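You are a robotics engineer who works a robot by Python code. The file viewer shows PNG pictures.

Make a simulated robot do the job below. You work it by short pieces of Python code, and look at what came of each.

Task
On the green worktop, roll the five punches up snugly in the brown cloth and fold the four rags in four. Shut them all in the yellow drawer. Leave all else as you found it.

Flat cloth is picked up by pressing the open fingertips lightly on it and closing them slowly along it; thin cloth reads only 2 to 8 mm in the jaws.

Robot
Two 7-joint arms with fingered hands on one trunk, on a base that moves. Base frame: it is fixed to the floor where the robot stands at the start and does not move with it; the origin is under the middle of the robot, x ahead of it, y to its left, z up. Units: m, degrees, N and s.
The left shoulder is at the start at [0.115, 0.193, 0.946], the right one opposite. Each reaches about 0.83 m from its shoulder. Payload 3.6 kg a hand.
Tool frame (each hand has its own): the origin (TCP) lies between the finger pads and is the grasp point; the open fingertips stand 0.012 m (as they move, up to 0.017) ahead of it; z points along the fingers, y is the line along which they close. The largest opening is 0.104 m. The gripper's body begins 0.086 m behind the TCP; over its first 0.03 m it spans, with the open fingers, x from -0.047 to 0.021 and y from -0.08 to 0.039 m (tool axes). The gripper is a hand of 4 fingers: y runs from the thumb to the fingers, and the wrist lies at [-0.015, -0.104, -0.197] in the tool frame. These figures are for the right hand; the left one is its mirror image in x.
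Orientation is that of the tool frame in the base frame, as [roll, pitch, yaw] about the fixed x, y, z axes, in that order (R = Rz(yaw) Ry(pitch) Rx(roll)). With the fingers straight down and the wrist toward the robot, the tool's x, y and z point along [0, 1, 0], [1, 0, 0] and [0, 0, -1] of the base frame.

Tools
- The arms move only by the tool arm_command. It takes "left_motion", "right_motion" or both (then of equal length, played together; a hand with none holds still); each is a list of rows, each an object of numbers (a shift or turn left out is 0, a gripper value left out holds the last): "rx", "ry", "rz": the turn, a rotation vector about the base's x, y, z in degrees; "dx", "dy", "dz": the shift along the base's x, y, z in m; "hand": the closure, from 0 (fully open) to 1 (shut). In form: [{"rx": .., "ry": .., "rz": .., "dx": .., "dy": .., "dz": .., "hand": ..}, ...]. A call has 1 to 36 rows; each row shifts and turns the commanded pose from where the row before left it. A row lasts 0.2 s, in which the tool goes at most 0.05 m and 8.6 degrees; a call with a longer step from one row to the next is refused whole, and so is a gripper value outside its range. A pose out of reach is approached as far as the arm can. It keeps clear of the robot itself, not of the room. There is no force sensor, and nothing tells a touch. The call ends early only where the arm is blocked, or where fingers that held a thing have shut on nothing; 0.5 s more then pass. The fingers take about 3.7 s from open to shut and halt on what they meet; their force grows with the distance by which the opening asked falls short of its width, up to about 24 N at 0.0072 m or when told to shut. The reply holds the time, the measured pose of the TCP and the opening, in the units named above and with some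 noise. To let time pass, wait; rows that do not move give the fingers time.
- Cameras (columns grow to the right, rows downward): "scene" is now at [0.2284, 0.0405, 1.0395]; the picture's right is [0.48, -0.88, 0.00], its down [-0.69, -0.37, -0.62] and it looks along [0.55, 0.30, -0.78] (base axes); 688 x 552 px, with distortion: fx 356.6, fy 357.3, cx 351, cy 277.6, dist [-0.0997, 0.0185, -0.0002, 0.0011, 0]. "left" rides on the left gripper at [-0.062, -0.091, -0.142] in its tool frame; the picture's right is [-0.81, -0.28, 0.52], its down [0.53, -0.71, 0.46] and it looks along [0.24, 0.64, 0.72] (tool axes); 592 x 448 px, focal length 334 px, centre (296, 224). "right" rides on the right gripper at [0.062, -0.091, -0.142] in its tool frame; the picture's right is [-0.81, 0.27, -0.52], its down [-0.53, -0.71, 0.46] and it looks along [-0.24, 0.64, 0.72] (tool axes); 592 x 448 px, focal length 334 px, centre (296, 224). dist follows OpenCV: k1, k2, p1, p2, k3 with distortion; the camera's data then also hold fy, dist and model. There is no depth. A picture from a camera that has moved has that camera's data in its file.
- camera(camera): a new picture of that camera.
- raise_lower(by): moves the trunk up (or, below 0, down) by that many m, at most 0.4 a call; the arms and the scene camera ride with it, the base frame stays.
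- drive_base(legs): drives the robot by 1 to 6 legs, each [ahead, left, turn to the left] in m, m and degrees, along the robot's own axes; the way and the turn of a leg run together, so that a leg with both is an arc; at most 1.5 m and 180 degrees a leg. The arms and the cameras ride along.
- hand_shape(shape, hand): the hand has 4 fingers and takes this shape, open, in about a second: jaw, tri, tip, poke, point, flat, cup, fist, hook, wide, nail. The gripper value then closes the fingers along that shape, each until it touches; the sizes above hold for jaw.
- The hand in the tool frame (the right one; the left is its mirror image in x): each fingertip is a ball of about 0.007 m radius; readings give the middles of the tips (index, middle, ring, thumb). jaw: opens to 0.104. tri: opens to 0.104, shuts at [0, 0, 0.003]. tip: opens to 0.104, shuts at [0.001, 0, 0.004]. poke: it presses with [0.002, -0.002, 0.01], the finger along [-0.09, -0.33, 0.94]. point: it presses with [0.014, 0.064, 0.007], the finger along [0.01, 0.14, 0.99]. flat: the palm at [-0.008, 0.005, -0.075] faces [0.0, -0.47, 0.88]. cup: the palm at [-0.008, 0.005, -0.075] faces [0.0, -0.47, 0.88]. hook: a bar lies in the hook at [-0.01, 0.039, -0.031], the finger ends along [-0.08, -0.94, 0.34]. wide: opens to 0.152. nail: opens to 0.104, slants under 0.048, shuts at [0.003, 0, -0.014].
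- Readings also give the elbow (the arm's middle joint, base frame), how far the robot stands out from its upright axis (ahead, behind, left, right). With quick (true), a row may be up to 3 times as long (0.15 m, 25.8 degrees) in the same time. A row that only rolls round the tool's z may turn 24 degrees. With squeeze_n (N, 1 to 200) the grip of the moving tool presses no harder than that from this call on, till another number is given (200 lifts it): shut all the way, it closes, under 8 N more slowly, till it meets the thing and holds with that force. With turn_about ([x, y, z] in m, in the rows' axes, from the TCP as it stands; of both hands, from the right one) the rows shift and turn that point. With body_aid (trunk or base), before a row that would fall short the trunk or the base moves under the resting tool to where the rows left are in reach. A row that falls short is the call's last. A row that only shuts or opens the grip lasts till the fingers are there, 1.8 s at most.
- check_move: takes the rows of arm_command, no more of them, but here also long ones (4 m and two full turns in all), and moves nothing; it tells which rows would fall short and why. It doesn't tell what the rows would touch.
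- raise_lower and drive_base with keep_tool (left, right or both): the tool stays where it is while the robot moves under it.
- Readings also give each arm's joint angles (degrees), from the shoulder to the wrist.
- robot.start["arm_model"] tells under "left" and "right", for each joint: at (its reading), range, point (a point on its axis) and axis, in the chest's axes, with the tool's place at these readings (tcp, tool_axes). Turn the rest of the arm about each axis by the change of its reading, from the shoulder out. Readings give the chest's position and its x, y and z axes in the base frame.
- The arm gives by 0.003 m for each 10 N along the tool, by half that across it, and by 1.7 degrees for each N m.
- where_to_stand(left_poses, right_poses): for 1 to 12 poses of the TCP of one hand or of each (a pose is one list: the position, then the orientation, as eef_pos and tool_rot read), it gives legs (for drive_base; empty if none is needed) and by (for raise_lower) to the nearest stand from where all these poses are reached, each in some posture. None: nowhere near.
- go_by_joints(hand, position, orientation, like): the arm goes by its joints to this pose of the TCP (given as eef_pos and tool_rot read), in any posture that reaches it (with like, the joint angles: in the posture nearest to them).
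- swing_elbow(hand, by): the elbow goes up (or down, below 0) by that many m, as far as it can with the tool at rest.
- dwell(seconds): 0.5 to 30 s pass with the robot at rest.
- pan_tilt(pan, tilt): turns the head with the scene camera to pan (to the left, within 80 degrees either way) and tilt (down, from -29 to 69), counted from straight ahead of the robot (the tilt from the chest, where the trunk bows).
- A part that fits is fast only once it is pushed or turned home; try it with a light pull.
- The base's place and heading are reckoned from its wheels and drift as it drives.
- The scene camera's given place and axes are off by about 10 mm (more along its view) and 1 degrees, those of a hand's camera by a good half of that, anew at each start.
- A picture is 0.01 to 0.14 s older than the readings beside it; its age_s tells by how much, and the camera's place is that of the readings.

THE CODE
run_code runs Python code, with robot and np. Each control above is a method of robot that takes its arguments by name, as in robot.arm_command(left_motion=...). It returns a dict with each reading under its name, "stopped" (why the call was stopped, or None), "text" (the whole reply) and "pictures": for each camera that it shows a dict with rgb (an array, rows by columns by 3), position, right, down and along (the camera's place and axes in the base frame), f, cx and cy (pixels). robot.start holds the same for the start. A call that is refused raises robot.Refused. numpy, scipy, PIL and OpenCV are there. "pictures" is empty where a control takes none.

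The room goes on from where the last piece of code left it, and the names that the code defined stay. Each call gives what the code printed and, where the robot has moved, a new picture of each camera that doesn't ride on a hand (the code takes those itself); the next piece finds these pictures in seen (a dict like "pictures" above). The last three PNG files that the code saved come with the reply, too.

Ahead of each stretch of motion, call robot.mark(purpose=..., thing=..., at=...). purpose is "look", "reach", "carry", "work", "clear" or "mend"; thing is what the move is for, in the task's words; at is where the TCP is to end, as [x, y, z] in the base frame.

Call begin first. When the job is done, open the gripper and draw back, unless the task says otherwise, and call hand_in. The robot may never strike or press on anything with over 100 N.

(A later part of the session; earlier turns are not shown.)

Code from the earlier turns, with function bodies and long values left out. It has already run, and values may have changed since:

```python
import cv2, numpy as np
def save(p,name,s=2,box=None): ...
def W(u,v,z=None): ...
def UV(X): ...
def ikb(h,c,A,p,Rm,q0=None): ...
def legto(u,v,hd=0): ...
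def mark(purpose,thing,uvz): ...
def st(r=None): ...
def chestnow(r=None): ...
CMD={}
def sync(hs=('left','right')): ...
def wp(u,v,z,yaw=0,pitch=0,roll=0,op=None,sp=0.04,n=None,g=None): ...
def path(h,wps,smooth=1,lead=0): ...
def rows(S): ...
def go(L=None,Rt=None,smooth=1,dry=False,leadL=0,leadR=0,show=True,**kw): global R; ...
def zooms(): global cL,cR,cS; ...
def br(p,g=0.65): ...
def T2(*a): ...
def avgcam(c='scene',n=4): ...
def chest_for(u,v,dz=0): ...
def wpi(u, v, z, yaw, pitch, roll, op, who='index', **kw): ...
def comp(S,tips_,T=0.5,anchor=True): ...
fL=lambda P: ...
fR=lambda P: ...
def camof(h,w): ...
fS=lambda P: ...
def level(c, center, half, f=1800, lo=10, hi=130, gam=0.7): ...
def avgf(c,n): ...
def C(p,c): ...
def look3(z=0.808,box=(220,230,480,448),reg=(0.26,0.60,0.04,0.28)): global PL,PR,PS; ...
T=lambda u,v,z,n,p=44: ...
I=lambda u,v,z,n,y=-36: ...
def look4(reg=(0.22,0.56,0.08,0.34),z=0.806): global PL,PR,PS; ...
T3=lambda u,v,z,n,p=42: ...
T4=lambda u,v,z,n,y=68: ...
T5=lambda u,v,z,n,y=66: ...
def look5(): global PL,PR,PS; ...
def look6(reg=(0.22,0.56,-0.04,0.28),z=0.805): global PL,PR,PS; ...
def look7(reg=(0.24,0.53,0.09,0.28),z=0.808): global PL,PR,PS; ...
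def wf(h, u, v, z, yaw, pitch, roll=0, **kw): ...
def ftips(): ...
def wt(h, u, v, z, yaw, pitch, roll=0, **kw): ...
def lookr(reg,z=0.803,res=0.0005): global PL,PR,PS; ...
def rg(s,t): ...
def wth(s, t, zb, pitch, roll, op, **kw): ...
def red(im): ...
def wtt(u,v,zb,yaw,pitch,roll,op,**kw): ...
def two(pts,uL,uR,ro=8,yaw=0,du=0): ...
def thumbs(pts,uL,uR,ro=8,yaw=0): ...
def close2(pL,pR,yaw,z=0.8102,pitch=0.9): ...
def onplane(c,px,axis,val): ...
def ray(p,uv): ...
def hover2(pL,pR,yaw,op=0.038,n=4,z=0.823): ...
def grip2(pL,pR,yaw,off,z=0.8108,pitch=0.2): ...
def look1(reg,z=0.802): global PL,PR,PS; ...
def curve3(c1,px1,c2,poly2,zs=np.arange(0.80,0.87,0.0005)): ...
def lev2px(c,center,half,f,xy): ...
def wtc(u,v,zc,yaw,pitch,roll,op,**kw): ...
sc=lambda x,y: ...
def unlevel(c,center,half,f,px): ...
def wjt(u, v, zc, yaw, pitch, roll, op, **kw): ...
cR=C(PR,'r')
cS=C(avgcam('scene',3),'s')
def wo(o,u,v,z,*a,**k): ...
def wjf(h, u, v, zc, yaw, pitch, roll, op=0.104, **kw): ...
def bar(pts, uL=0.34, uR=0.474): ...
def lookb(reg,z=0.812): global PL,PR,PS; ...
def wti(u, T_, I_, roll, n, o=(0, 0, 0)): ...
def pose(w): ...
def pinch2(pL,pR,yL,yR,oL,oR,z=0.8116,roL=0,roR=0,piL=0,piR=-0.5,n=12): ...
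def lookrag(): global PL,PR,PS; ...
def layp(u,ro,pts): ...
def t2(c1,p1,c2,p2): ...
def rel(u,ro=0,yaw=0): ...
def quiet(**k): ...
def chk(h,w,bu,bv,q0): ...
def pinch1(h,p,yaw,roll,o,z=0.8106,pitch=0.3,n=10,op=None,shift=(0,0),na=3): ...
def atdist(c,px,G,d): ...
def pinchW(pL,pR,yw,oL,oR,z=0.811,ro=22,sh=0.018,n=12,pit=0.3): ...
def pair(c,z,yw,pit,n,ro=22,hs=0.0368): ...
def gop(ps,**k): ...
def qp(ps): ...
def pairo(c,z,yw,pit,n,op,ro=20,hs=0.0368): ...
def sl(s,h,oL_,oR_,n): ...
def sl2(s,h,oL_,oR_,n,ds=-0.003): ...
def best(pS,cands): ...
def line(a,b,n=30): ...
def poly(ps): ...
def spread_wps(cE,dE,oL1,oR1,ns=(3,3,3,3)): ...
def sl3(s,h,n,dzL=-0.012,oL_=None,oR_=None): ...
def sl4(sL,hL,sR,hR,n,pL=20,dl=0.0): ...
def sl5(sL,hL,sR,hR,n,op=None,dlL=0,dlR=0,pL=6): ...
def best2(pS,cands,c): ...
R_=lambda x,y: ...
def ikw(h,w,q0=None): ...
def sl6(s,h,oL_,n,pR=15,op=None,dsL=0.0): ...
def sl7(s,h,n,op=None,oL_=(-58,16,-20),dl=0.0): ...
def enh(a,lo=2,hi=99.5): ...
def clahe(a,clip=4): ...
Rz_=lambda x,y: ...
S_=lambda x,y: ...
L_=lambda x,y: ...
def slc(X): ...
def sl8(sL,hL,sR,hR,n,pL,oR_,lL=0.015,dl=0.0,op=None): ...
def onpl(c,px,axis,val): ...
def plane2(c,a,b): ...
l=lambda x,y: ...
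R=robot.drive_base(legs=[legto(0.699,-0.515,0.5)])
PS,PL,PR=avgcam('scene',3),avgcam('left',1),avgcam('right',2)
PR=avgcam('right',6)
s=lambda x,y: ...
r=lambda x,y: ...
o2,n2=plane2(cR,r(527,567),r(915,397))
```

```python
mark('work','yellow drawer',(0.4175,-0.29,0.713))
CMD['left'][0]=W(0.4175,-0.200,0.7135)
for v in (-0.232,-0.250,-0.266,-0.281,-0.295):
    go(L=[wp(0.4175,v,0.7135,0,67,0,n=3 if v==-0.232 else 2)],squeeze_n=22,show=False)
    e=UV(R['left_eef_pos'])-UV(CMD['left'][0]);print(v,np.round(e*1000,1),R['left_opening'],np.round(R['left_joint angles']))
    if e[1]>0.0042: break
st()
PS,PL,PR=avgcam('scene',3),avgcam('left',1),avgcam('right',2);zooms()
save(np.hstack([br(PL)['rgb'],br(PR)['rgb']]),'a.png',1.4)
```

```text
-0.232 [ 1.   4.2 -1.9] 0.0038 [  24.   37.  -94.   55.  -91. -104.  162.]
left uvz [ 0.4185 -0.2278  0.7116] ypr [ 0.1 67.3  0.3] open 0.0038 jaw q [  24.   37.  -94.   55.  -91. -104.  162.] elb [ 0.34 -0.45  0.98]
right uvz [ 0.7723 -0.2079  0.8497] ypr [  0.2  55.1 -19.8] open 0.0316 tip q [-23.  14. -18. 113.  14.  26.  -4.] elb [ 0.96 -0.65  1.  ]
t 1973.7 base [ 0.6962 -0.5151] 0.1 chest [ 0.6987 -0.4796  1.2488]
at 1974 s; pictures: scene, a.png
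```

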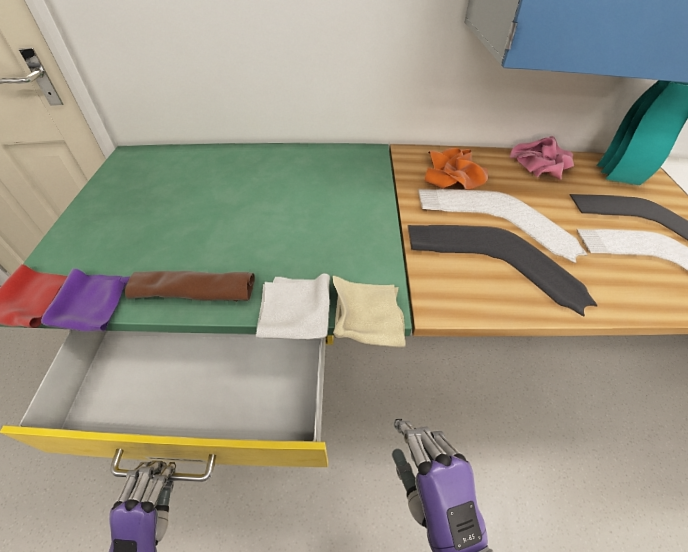

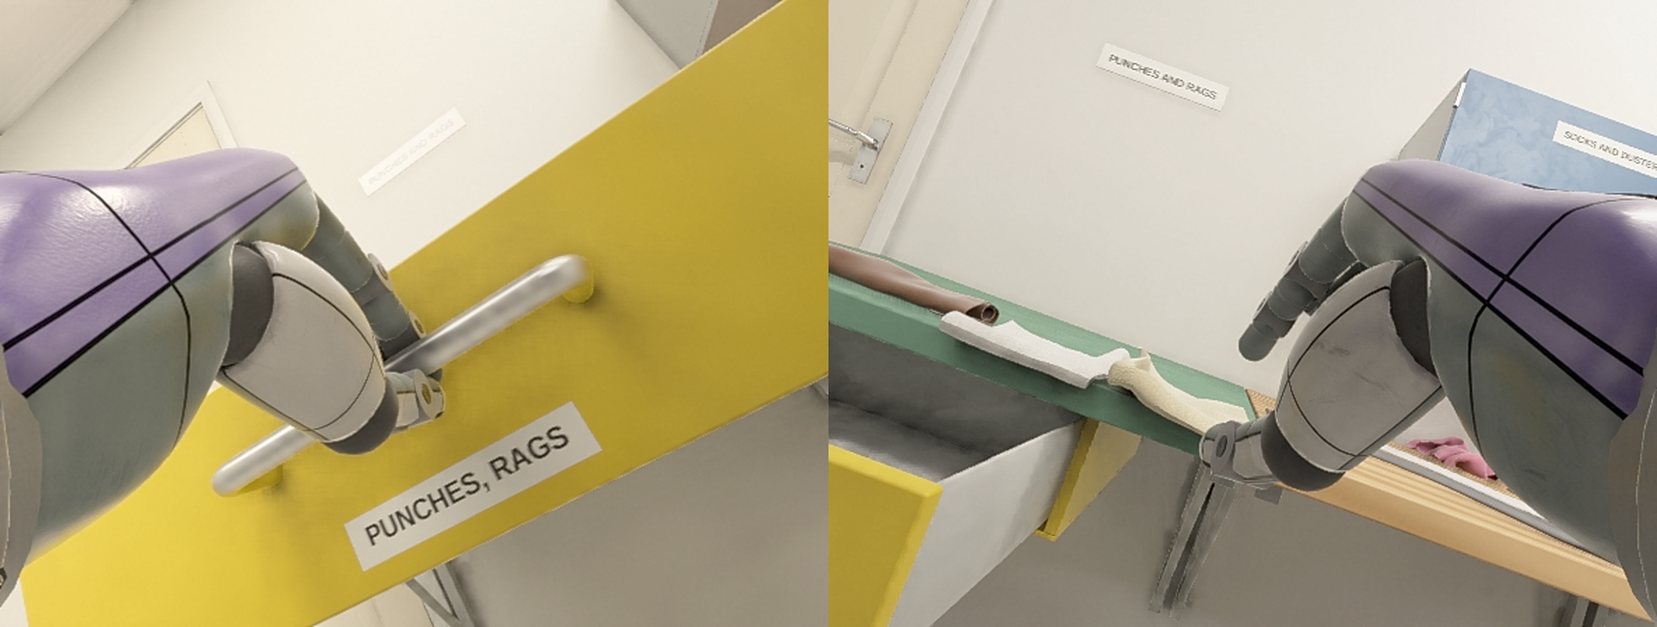

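```python
prev=UV(R['left_eef_pos'])[1]
for v in (-0.241,-0.256,-0.271,-0.286,-0.30):
    go(L=[wp(0.4175,v,0.7125,0,67,0,n=2)],squeeze_n=22,show=False)
    e=UV(R['left_eef_pos'])-UV(CMD['left'][0]);print(v,np.round(e*1000,1),R['left_opening'],np.round(R['left_joint angles']))
    if e[1]>0.0068: break
st()
PS,PL,PR=avgcam('scene',3),avgcam('left',1),avgcam('right',2);zooms()
save(np.hstack([br(PL)['rgb'],br(PR)['rgb']]),'a.png',1.4)
```

```text
-0.241 [ 1.2  4.7 -1.3] 0.0026 [  23.   37.  -94.   54.  -91. -105.  162.]
-0.256 [ 0.4  4.5 -1.1] 0.0014 [  22.   37.  -94.   54.  -92. -106.  162.]
-0.271 [ 0.5  4.1 -1.1] 0.0014 [  18.   37.  -90.   54.  -96. -106.  162.]
-0.286 [ 0.7  5.1 -1.1] 0.0012 [  16.   36.  -90.   54.  -96. -108.  162.]
-0.3 [ 0.9  4.7 -1.1] 0.0006 [  13.   36.  -85.   53. -100. -107.  162.]
left uvz [ 0.4184 -0.2953  0.7114] ypr [ 0.1 67.3  0.3] open 0.0006 jaw q [  13.   36.  -85.   53. -100. -107.  162.] elb [ 0.35 -0.5   0.97]
right uvz [ 0.7726 -0.2082  0.8501] ypr [  0.3  55.2 -19.7] open 0.0316 tip q [-23.  14. -18. 113.  14.  26.  -4.] elb [ 0.96 -0.65  1.  ]
t 1977.5 base [ 0.6962 -0.5152] 0.1 chest [ 0.6989 -0.4802  1.2489]
at 1978 s; pictures: scene, a.png
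```

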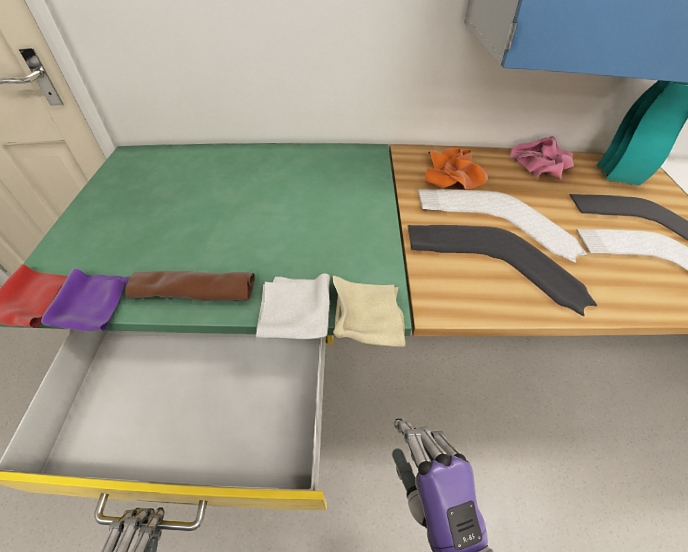

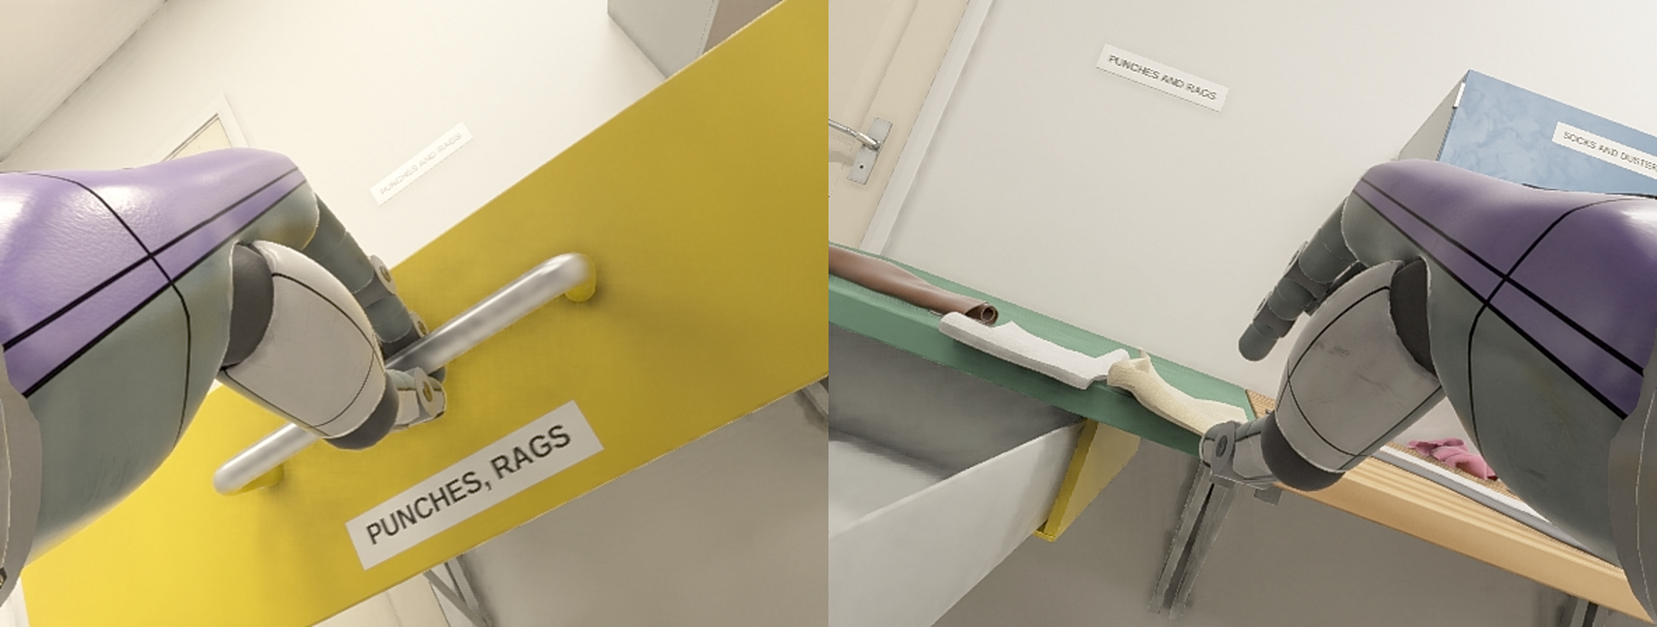

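```python
s=None
print('panel top back',onpl(cS,(322,491),2,0.768),'front',onpl(cS,(324,499),2,0.768))
save(br(PS,0.6)['rgb'],'a.png',3.5,box=(0,250,360,552))
```

```text
panel top back [ 0.6701 -0.2565  0.768 ] front [ 0.6735 -0.2667  0.768 ]
at 1978 s; pictures: a.png
```

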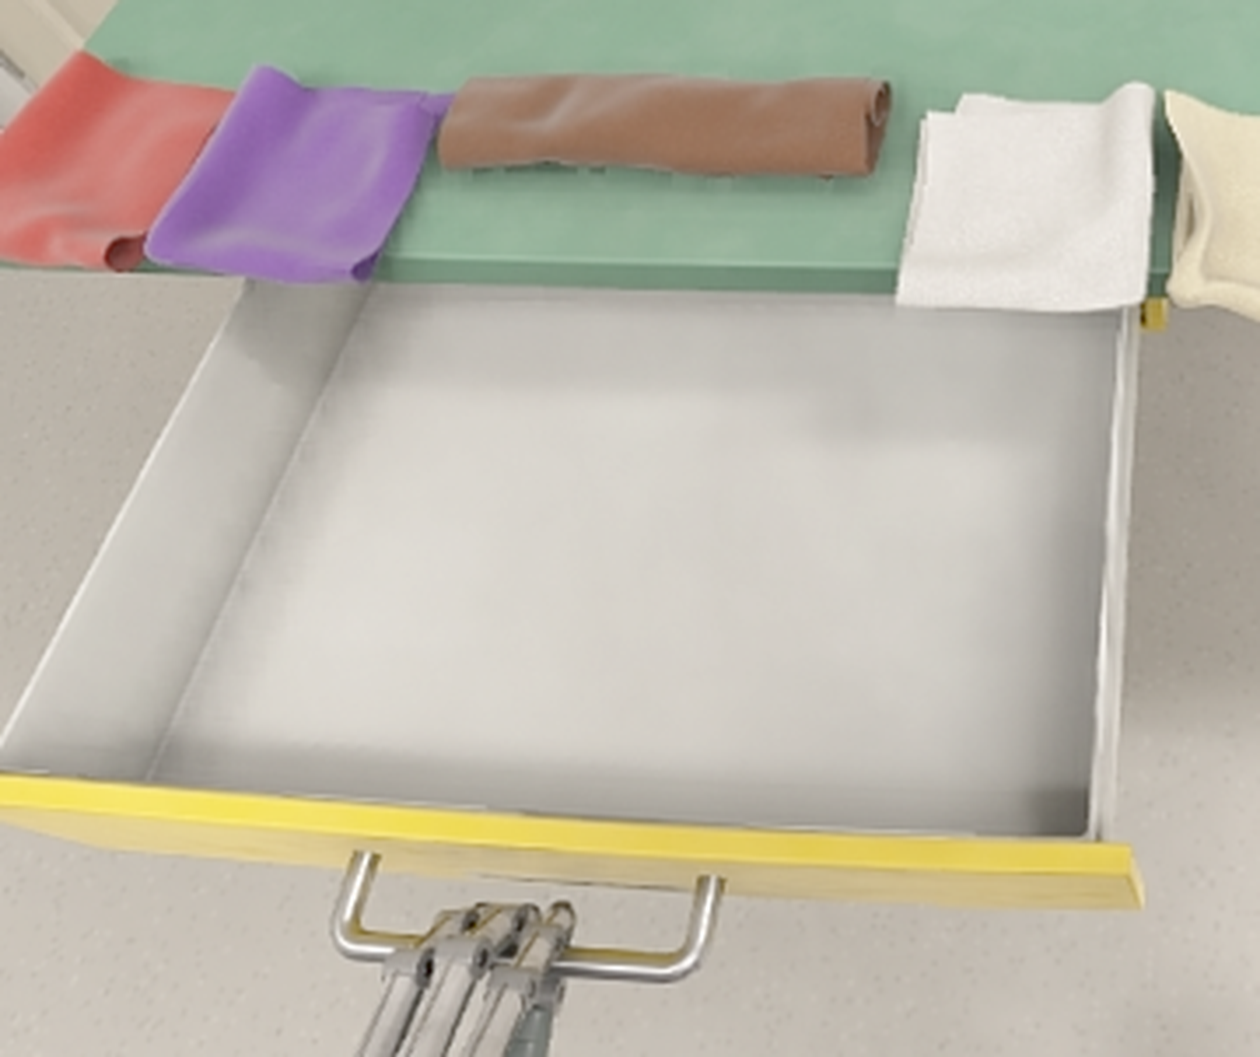

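```python
c_,A_=chest_for(0.407,-0.515)
for n,w in [('roll',wp(0.348,0.078,0.8135,0,0,10)),('roll up',wp(0.348,0.07,0.87,0,0,10)),('over',wp(0.348,-0.08,0.86,0,0,10)),('down',wp(0.348,-0.055,0.68,0,3,10))]:
    q,e,p=ikb('left',c_,A_,w['p'],w['R']);print(n,np.round(q),round(e,1),np.round(UV(p[3]),2),np.round(UV(p[0]),2))
c_,A_=chest_for(0.55,-0.515)
for n,(u,v,z,pi) in [('pick',(0.603,-0.012,0.812,50)),('hang',(0.603,0.0,0.94,30)),('start',(0.52,-0.24,0.81,0)),('end',(0.52,-0.125,0.685,-10))]:
    for h,w in zip(('left','right'),pair((u,v),z,0,pi,1,20,0.039)):
        q,e,p=ikb(h,c_,A_,w['p'],w['R']);print(n,h,np.round(q),round(e,1),np.round(UV(p[3]),2))
c_,A_=chestnow()
Lq=[wp(0.4175,-0.298,0.7125,0,67,0,op=0.036,n=5),wp(0.42,-0.338,0.732,0,60,0,op=0.04,n=3),wp(0.44,-0.345,0.80,0,46,2,op=0.046,n=3),wp(0.52,-0.27,0.885,0,30,6,op=0.056,n=4),wp(0.63,-0.15,0.91,0,15,10,op=0.066,n=4)]
print(quiet(L=Lq))
```

```text
roll [ 63.  23. -58.  78.  25. -56.  54.] 0.0 [ 0.12 -0.25  1.03] [ 0.29 -0.46  1.24]
roll up [ 69.  28. -62.  88.  29. -64.  59.] 0.0 [ 0.09 -0.24  1.06] [ 0.29 -0.46  1.24]
over [ 53.  39. -62. 121.  15. -76.  72.] 0.0 [ 0.04 -0.31  1.03] [ 0.29 -0.46  1.24]
down [ 34.  22. -50.  85.  -4. -44.  62.] 0.0 [ 0.12 -0.38  0.96] [ 0.29 -0.46  1.24]
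pick left [ 23.  14. -43.  86.  80.  27. -53.] 0.0 [ 0.31 -0.43  0.93]
pick right [ 14.  19. -25.  91.  52.  15. -24.] 0.0 [ 0.83 -0.47  0.94]
hang left [ 39.  22. -47. 117. -15. -56.  63.] 0.0 [ 0.26 -0.35  0.97]
hang right [ 28.  32. -30. 122.  -0. -46.  53.] 0.0 [ 0.9  -0.4   0.98]
start left [  1.  40. -39. 136.  -6. -58.  65.] 0.0 [ 0.17 -0.53  1.  ]
start right [  4.  26. -45. 132. -14. -65.  61.] 0.0 [ 0.87 -0.52  0.96]
end left [ 27.  30. -46.  95.  17. -47.  55.] 0.0 [ 0.22 -0.41  0.96]
end right [ 32.  23. -53.  92.  10. -50.  63.] 0.0 [ 0.85 -0.39  0.95]
(False, 'rows 19 left hand would fall short: row 16, 17, 18, 19 (row 16: joint 4 at its end (1 is at the shoulder); short by 0.029 m and 3.0 degrees; another posture of the arm re')
at 1978 s; pictures: scene
```

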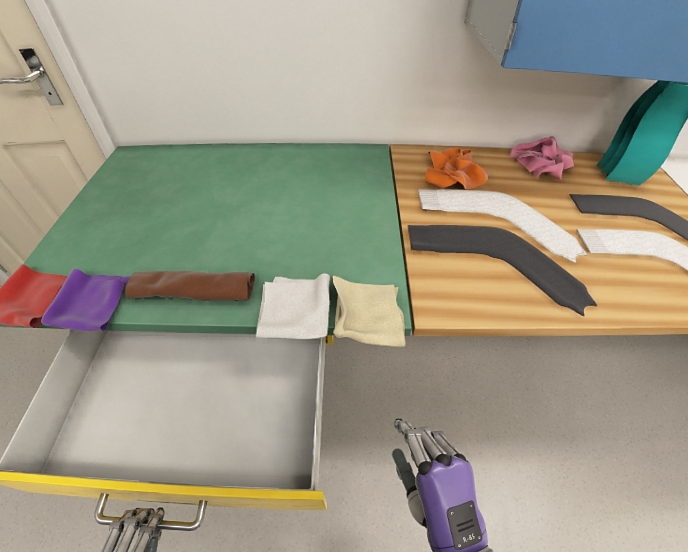

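```python
Lq=[wp(0.4175,-0.298,0.7125,0,67,0,op=0.034,n=6),wp(0.42,-0.336,0.732,0,60,0,op=0.04,n=2),wp(0.425,-0.335,0.805,0,48,2,op=0.048,n=3),wp(0.46,-0.22,0.855,0,33,5,op=0.058,n=4),wp(0.56,-0.08,0.885,0,18,8,op=0.068,n=4),wp(0.637,0.0,0.895,0,6,10,op=0.076,n=3)]
Rq=[wp(0.7726,-0.208,0.85,0,55,-20,op=0.085,n=8),wp(0.77,-0.17,0.865,0,42,-17,op=0.08,n=4),wp(0.762,-0.08,0.885,0,22,-13,op=0.078,n=5),wp(0.755,0.0,0.895,0,6,-10,op=0.076,n=5)]
print(quiet(L=Lq,Rt=Rq))
```

```text
(False, 'rows 22 right hand would fall short: row 18, 19, 20, 21, 22 (row 18: joint 5 at its end (1 is at the shoulder); short by 0.015 m and 3.0 degrees; another posture of the a')
at 1978 s; pictures: scene
```

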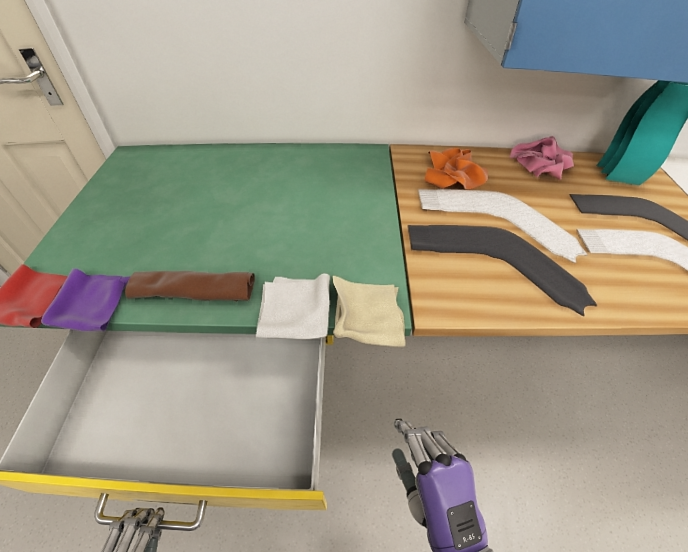

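```python
for ro,yw_,z in [(-20,0,0.865),(-24,0,0.865),(-20,-5,0.865),(-20,5,0.865),(-28,0,0.88),(-20,0,0.90),(-10,0,0.865)]:
    Rq=[wp(0.7726,-0.208,0.85,0,55,-20,op=0.085,n=8),wp(0.77,-0.17,z,yw_,42,ro,op=0.08,n=4),wp(0.762,-0.08,0.89,yw_/2,22,(ro-10)/2,op=0.078,n=5),wp(0.755,0.0,0.895,0,6,-10,op=0.076,n=5)]
    print(ro,yw_,z,quiet(Rt=Rq))
print(robot.check_move(right_motion=rows(path('right',Rq)))['text'][:900])
```

```text
-20 0 0.865 (False, 'rows 22 right hand would fall short: row 18, 19, 20, 21, 22 (row 18: joint 5 at its end (1 is at the shoulder); short by 0.016 m and 3.0 degrees; another posture of the a')
-24 0 0.865 (True, 'rows 22 in reach\n')
-20 -5 0.865 (False, 'rows 22 right hand would fall short: row 18, 19, 20, 21, 22 (row 18: joint 5 at its end (1 is at the shoulder); short by 0.014 m and 3.0 degrees; another posture of the a')
-20 5 0.865 (True, 'rows 22 in reach\n')
-28 0 0.88 (True, 'rows 22 in reach\n')
-20 0 0.9 (False, 'rows 22 right hand would fall short: row 18, 19, 20, 21, 22 (row 18: joint 5 at its end (1 is at the shoulder); short by 0.016 m and 3.0 degrees; another posture of the a')
-10 0 0.865 (False, 'rows 22 right hand would fall short: row 18, 19, 20, 21, 22 (row 18: joint 5 at its end (1 is at the shoulder); short by 0.013 m and 3.0 degrees; another posture of the a')
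right hand would fall short: row 18, 19, 20, 21, 22 (row 18: joint 5 at its end (1 is at the shoulder); short by 0.013 m and 3.0 degrees; another posture of the arm reaches the last pose; with body_aid the robot looks for a place from which the rows are in reach)
right fingertips at the last pose, as now bent (base frame): [[1.102, 0.234, 0.893], [1.128, 0.208, 0.939], [1.146, 0.21, 0.944], [1.116, 0.189, 0.889]]
at 1978 s; pictures: scene
```

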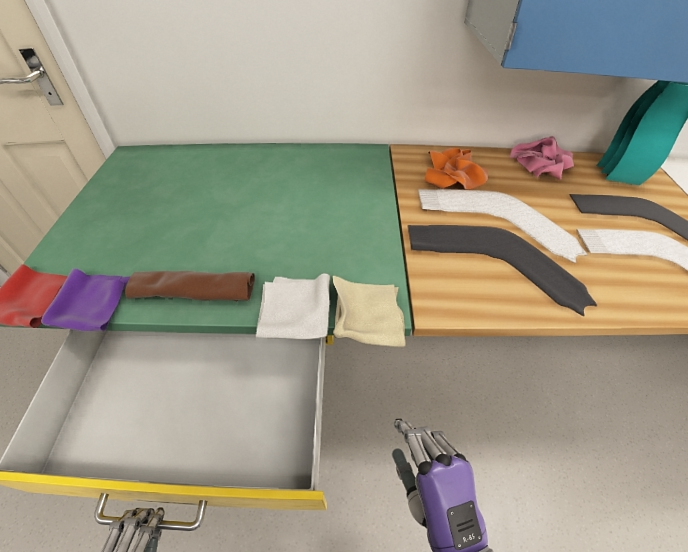

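```python
mark('clear','yellow drawer',(0.637,0.0,0.895))
R=robot.hand_shape(shape='jaw',hand='right');sync(['right']);CMD['right'][2]=0
ro,yw_,z=-25,2,0.87
Rq=[wp(0.7726,-0.208,0.85,0,55,-21,op=0.09,n=8),wp(0.77,-0.17,z,yw_,42,ro,op=0.084,n=4),wp(0.762,-0.08,0.89,yw_/2,22,(ro-10)/2,op=0.078,n=5),wp(0.755,0.0,0.895,0,6,-10,op=0.076,n=5)]
go(L=Lq,Rt=Rq,squeeze_n=13)
mark('reach','roll of punches',(0.348,0.0,0.895))
R=robot.drive_base(legs=[legto(0.407,-0.515)]);sync();st()
lookr((0.20,0.62,-0.06,0.20),z=0.815)
```

```text
left uvz [0.638  0.0011 0.895 ] ypr [ 0.   5.9 10.1] open 0.0745 jaw q [ 68.  38. -69. 111.  20. -69.  74.] elb [ 0.34 -0.26  1.07]
right uvz [ 0.755  -0.0009  0.8957] ypr [  0.1   6.1 -10. ] open 0.0757 jaw q [ 37.  12. -27. 112.   5. -79.  34.] elb [ 0.94 -0.35  0.95]
t 1983.4 base [ 0.6962 -0.5152] 0.1 chest [ 0.6989 -0.4809  1.2484]
 err left [1.  1.1 0. ] tips z [0.8898 0.8869 0.8877 0.8797]
 err right [-0.  -0.9  0.7] tips z [0.8908 0.8877 0.8883 0.8807]
left uvz [0.3493 0.0039 0.8946] ypr [ 0.1  6.  10.2] open 0.0745 jaw q [ 68.  38. -69. 111.  20. -69.  74.] elb [ 0.05 -0.26  1.07]
right uvz [0.4664 0.0015 0.8957] ypr [  0.2   6.1 -10. ] open 0.0757 jaw q [ 37.  12. -27. 112.   5. -79.  34.] elb [ 0.66 -0.35  0.95]
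t 1986.4 base [ 0.4156 -0.5091] 0.2 chest [ 0.411  -0.4777  1.2484]
at 1986 s; pictures: scene, a.png, b.png, c.png
```

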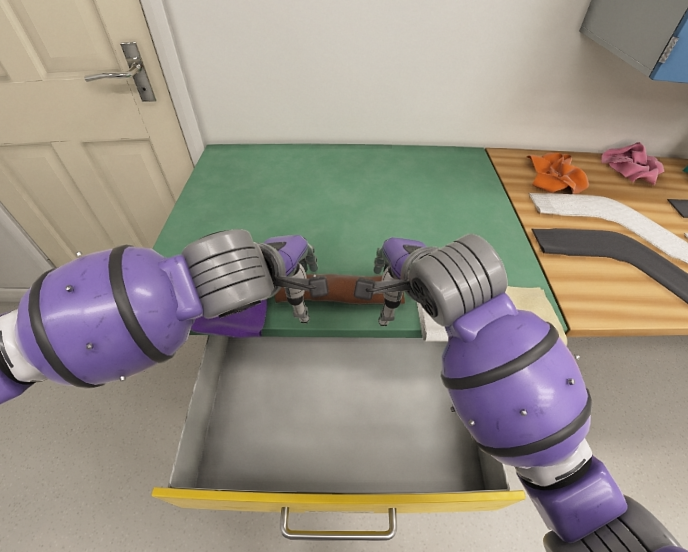

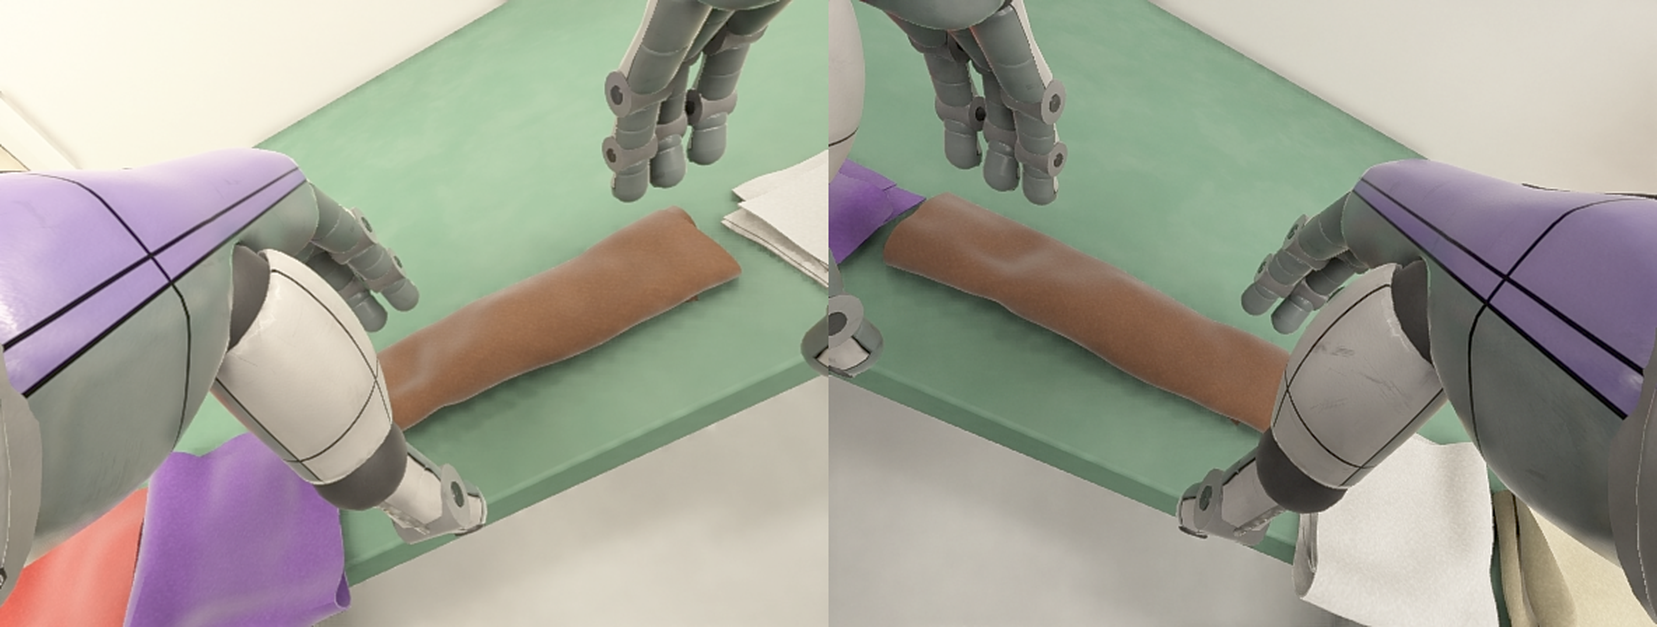

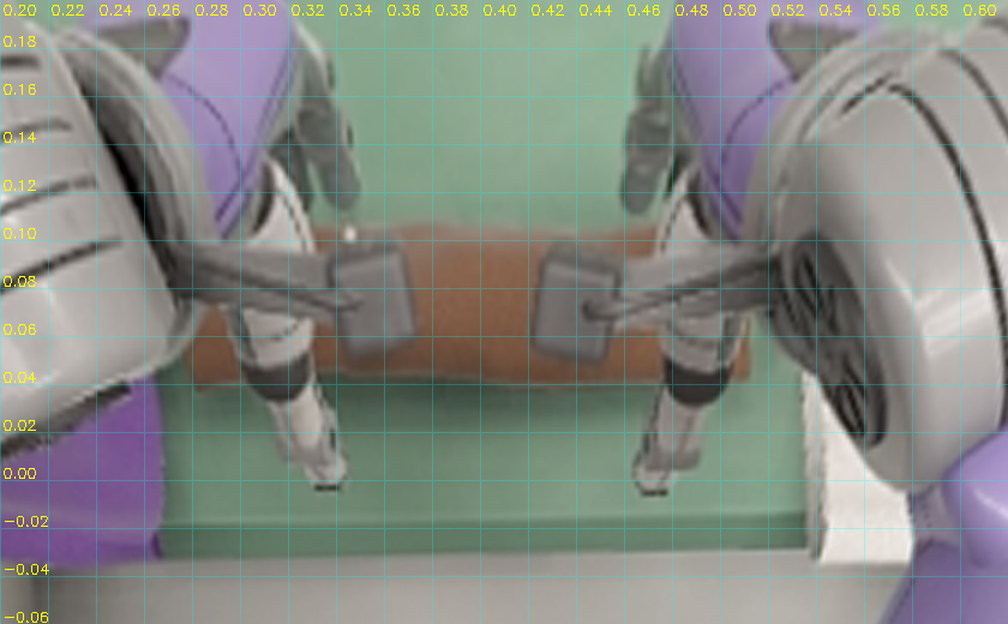

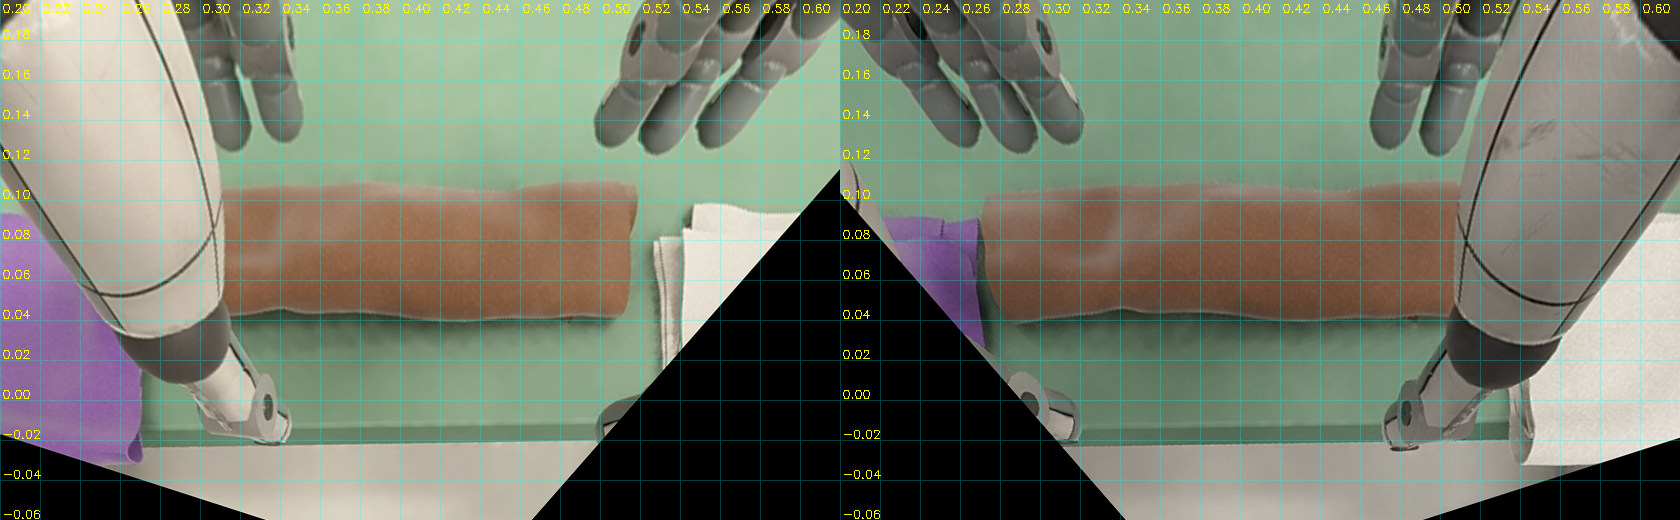

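```python
uL,uR,vc=0.345,0.463,0.074
mark('reach','roll of punches',(uL,vc,0.814))
def rp(v,z,pit,n,op=None,g=None,du=0): return wp(uL+du,v,z,0,pit,10,op=op,g=g,n=n),wp(uR+du,v,z,0,pit,-10,op=op,g=g,n=n)
gop([rp(0.06,0.872,2,3,op=0.082),rp(vc,0.845,1,2,op=0.084),rp(vc,0.8145,1,3,op=0.082)],squeeze_n=13);ftips()
lookr((0.20,0.62,-0.06,0.20),z=0.815)
```

```text
left uvz [0.3458 0.0741 0.815 ] ypr [-0.   1.1 10. ] open 0.0806 jaw q [ 69.  28. -70.  81.  26. -53.  63.] elb [ 0.1  -0.24  1.06]
right uvz [0.4638 0.0738 0.814 ] ypr [ -0.1   1.  -10.2] open 0.0812 jaw q [ 50.  12. -35.  81.  13. -62.  38.] elb [ 0.65 -0.29  0.98]
t 1988.5 base [ 0.4158 -0.5091] 0.2 chest [ 0.4119 -0.4775  1.2484]
 err left [0.8 0.1 0.5] tips z [0.8063 0.8029 0.8039 0.8048]
 err right [ 0.8 -0.2 -0.5] tips z [0.8047 0.8016 0.8033 0.8029]
left [[0.3519, 0.1216, 0.8133], [0.3356, 0.1216, 0.8099], [0.3185, 0.1239, 0.8109], [0.3466, 0.0245, 0.8118]]
right [[0.4571, 0.1217, 0.8117], [0.4744, 0.1231, 0.8086], [0.4921, 0.1229, 0.8103], [0.4633, 0.0253, 0.8099]]
at 1988 s; pictures: scene, a.png, b.png, c.png
```

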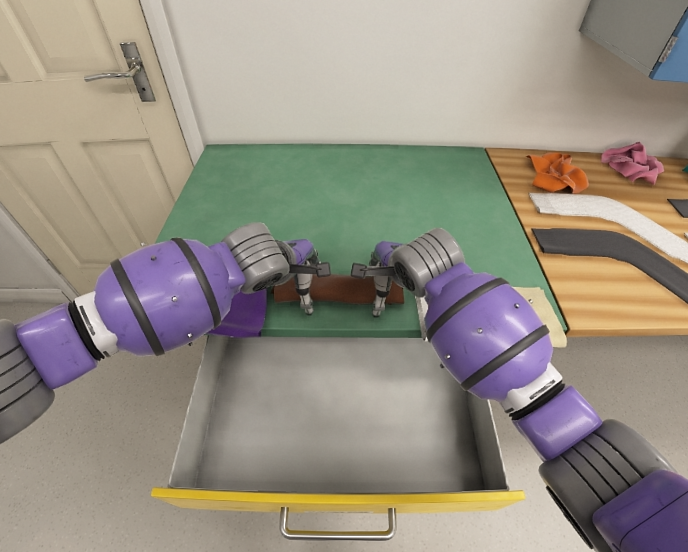

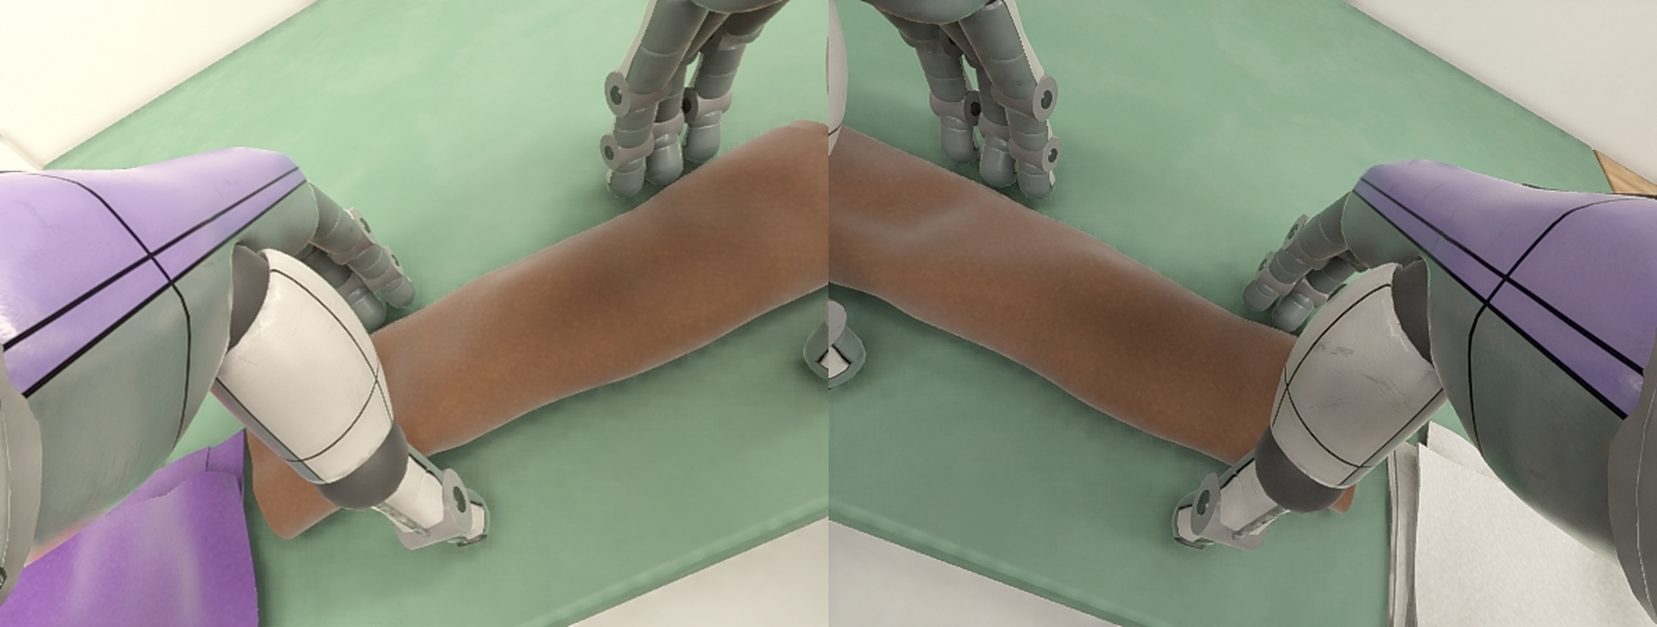

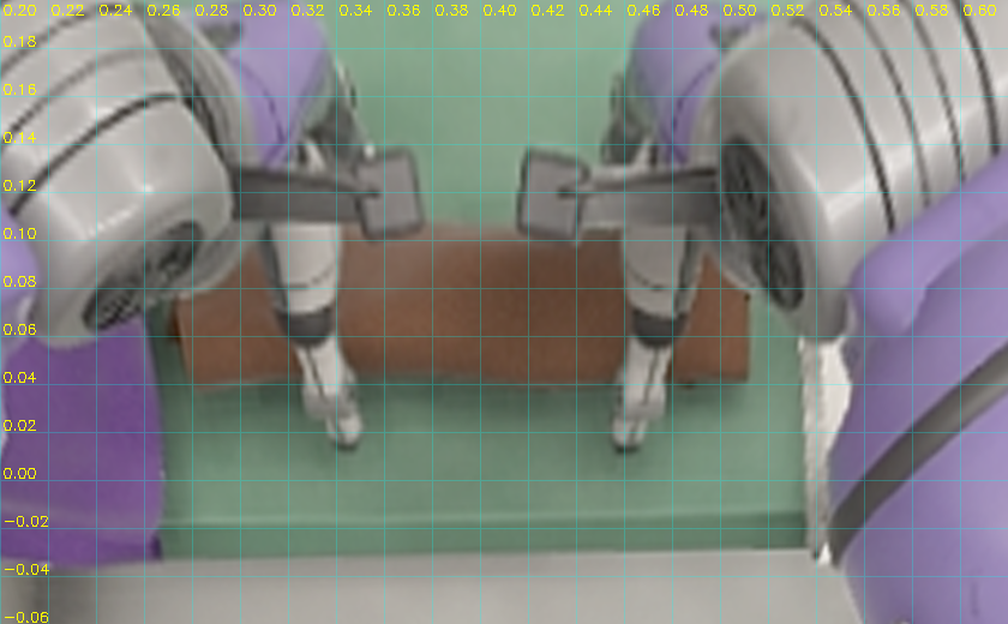

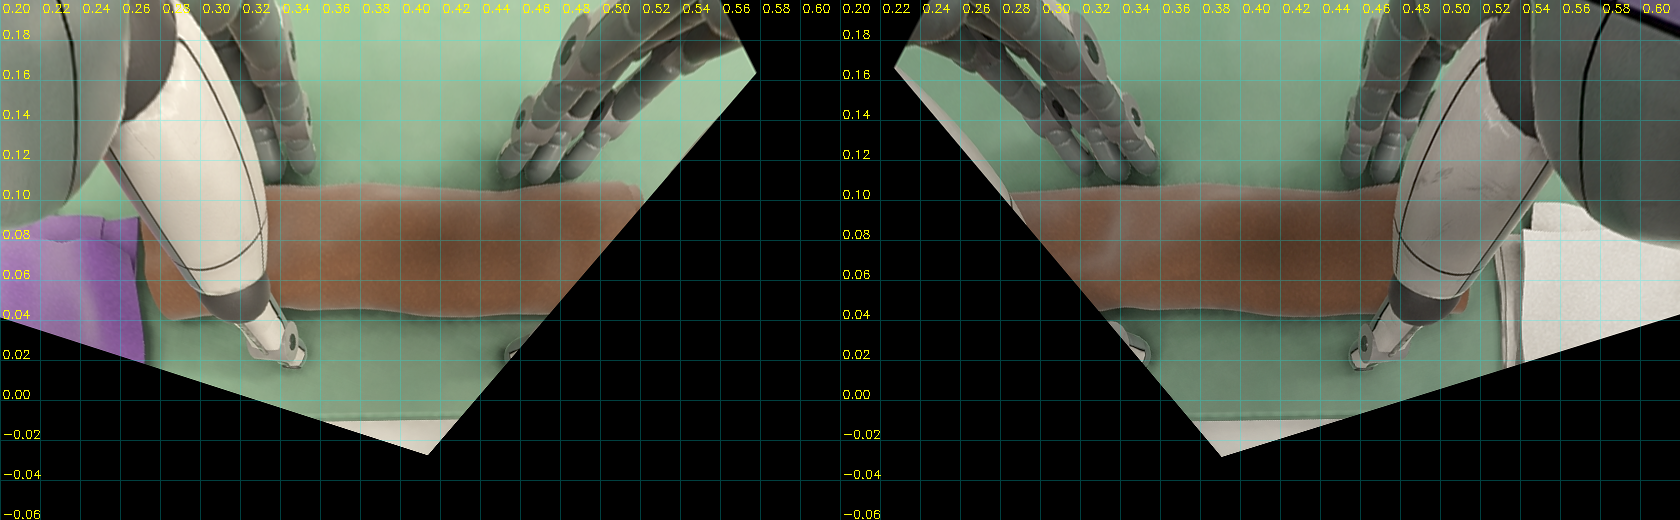

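```python
vc=0.076
L=[wp(uL,vc,0.8132,0,1,10,op=0.06,n=5),wp(uL,vc,0.8134,0,1,10,op=0.0,n=10)]
Rt=[wp(uR,vc,0.8138,0,1,-10,op=0.06,n=5),wp(uR,vc,0.814,0,1,-10,op=0.0,n=10)]
go(L=L,Rt=Rt,smooth=0,squeeze_n=12);ftips()
lookr((0.20,0.62,-0.06,0.20),z=0.815)
```

```text
left uvz [0.3455 0.0759 0.8145] ypr [-0.1  1.2 10.1] open 0.0325 jaw q [ 69.  27. -70.  81.  27. -53.  63.] elb [ 0.1  -0.24  1.06]
right uvz [0.4639 0.0757 0.8155] ypr [  0.    1.  -10.2] open 0.0252 jaw q [ 50.  12. -35.  80.  13. -62.  37.] elb [ 0.65 -0.28  0.98]
t 1993.7 base [ 0.4158 -0.5091] 0.2 chest [ 0.4119 -0.4781  1.2484]
 err left [ 0.5 -0.1  1.1] tips z [0.8054 0.8034 0.8022 0.8055]
 err right [ 0.9 -0.3  1.5] tips z [0.8066 0.8037 0.8025 0.8064]
left [[0.352, 0.0993, 0.8124], [0.3352, 0.1007, 0.8104], [0.3176, 0.0995, 0.8092], [0.3457, 0.0571, 0.8125]]
right [[0.4575, 0.0962, 0.8136], [0.4733, 0.0943, 0.8107], [0.4916, 0.0946, 0.8095], [0.4643, 0.0609, 0.8134]]
at 1999 s; pictures: scene, a.png, b.png, c.png
```

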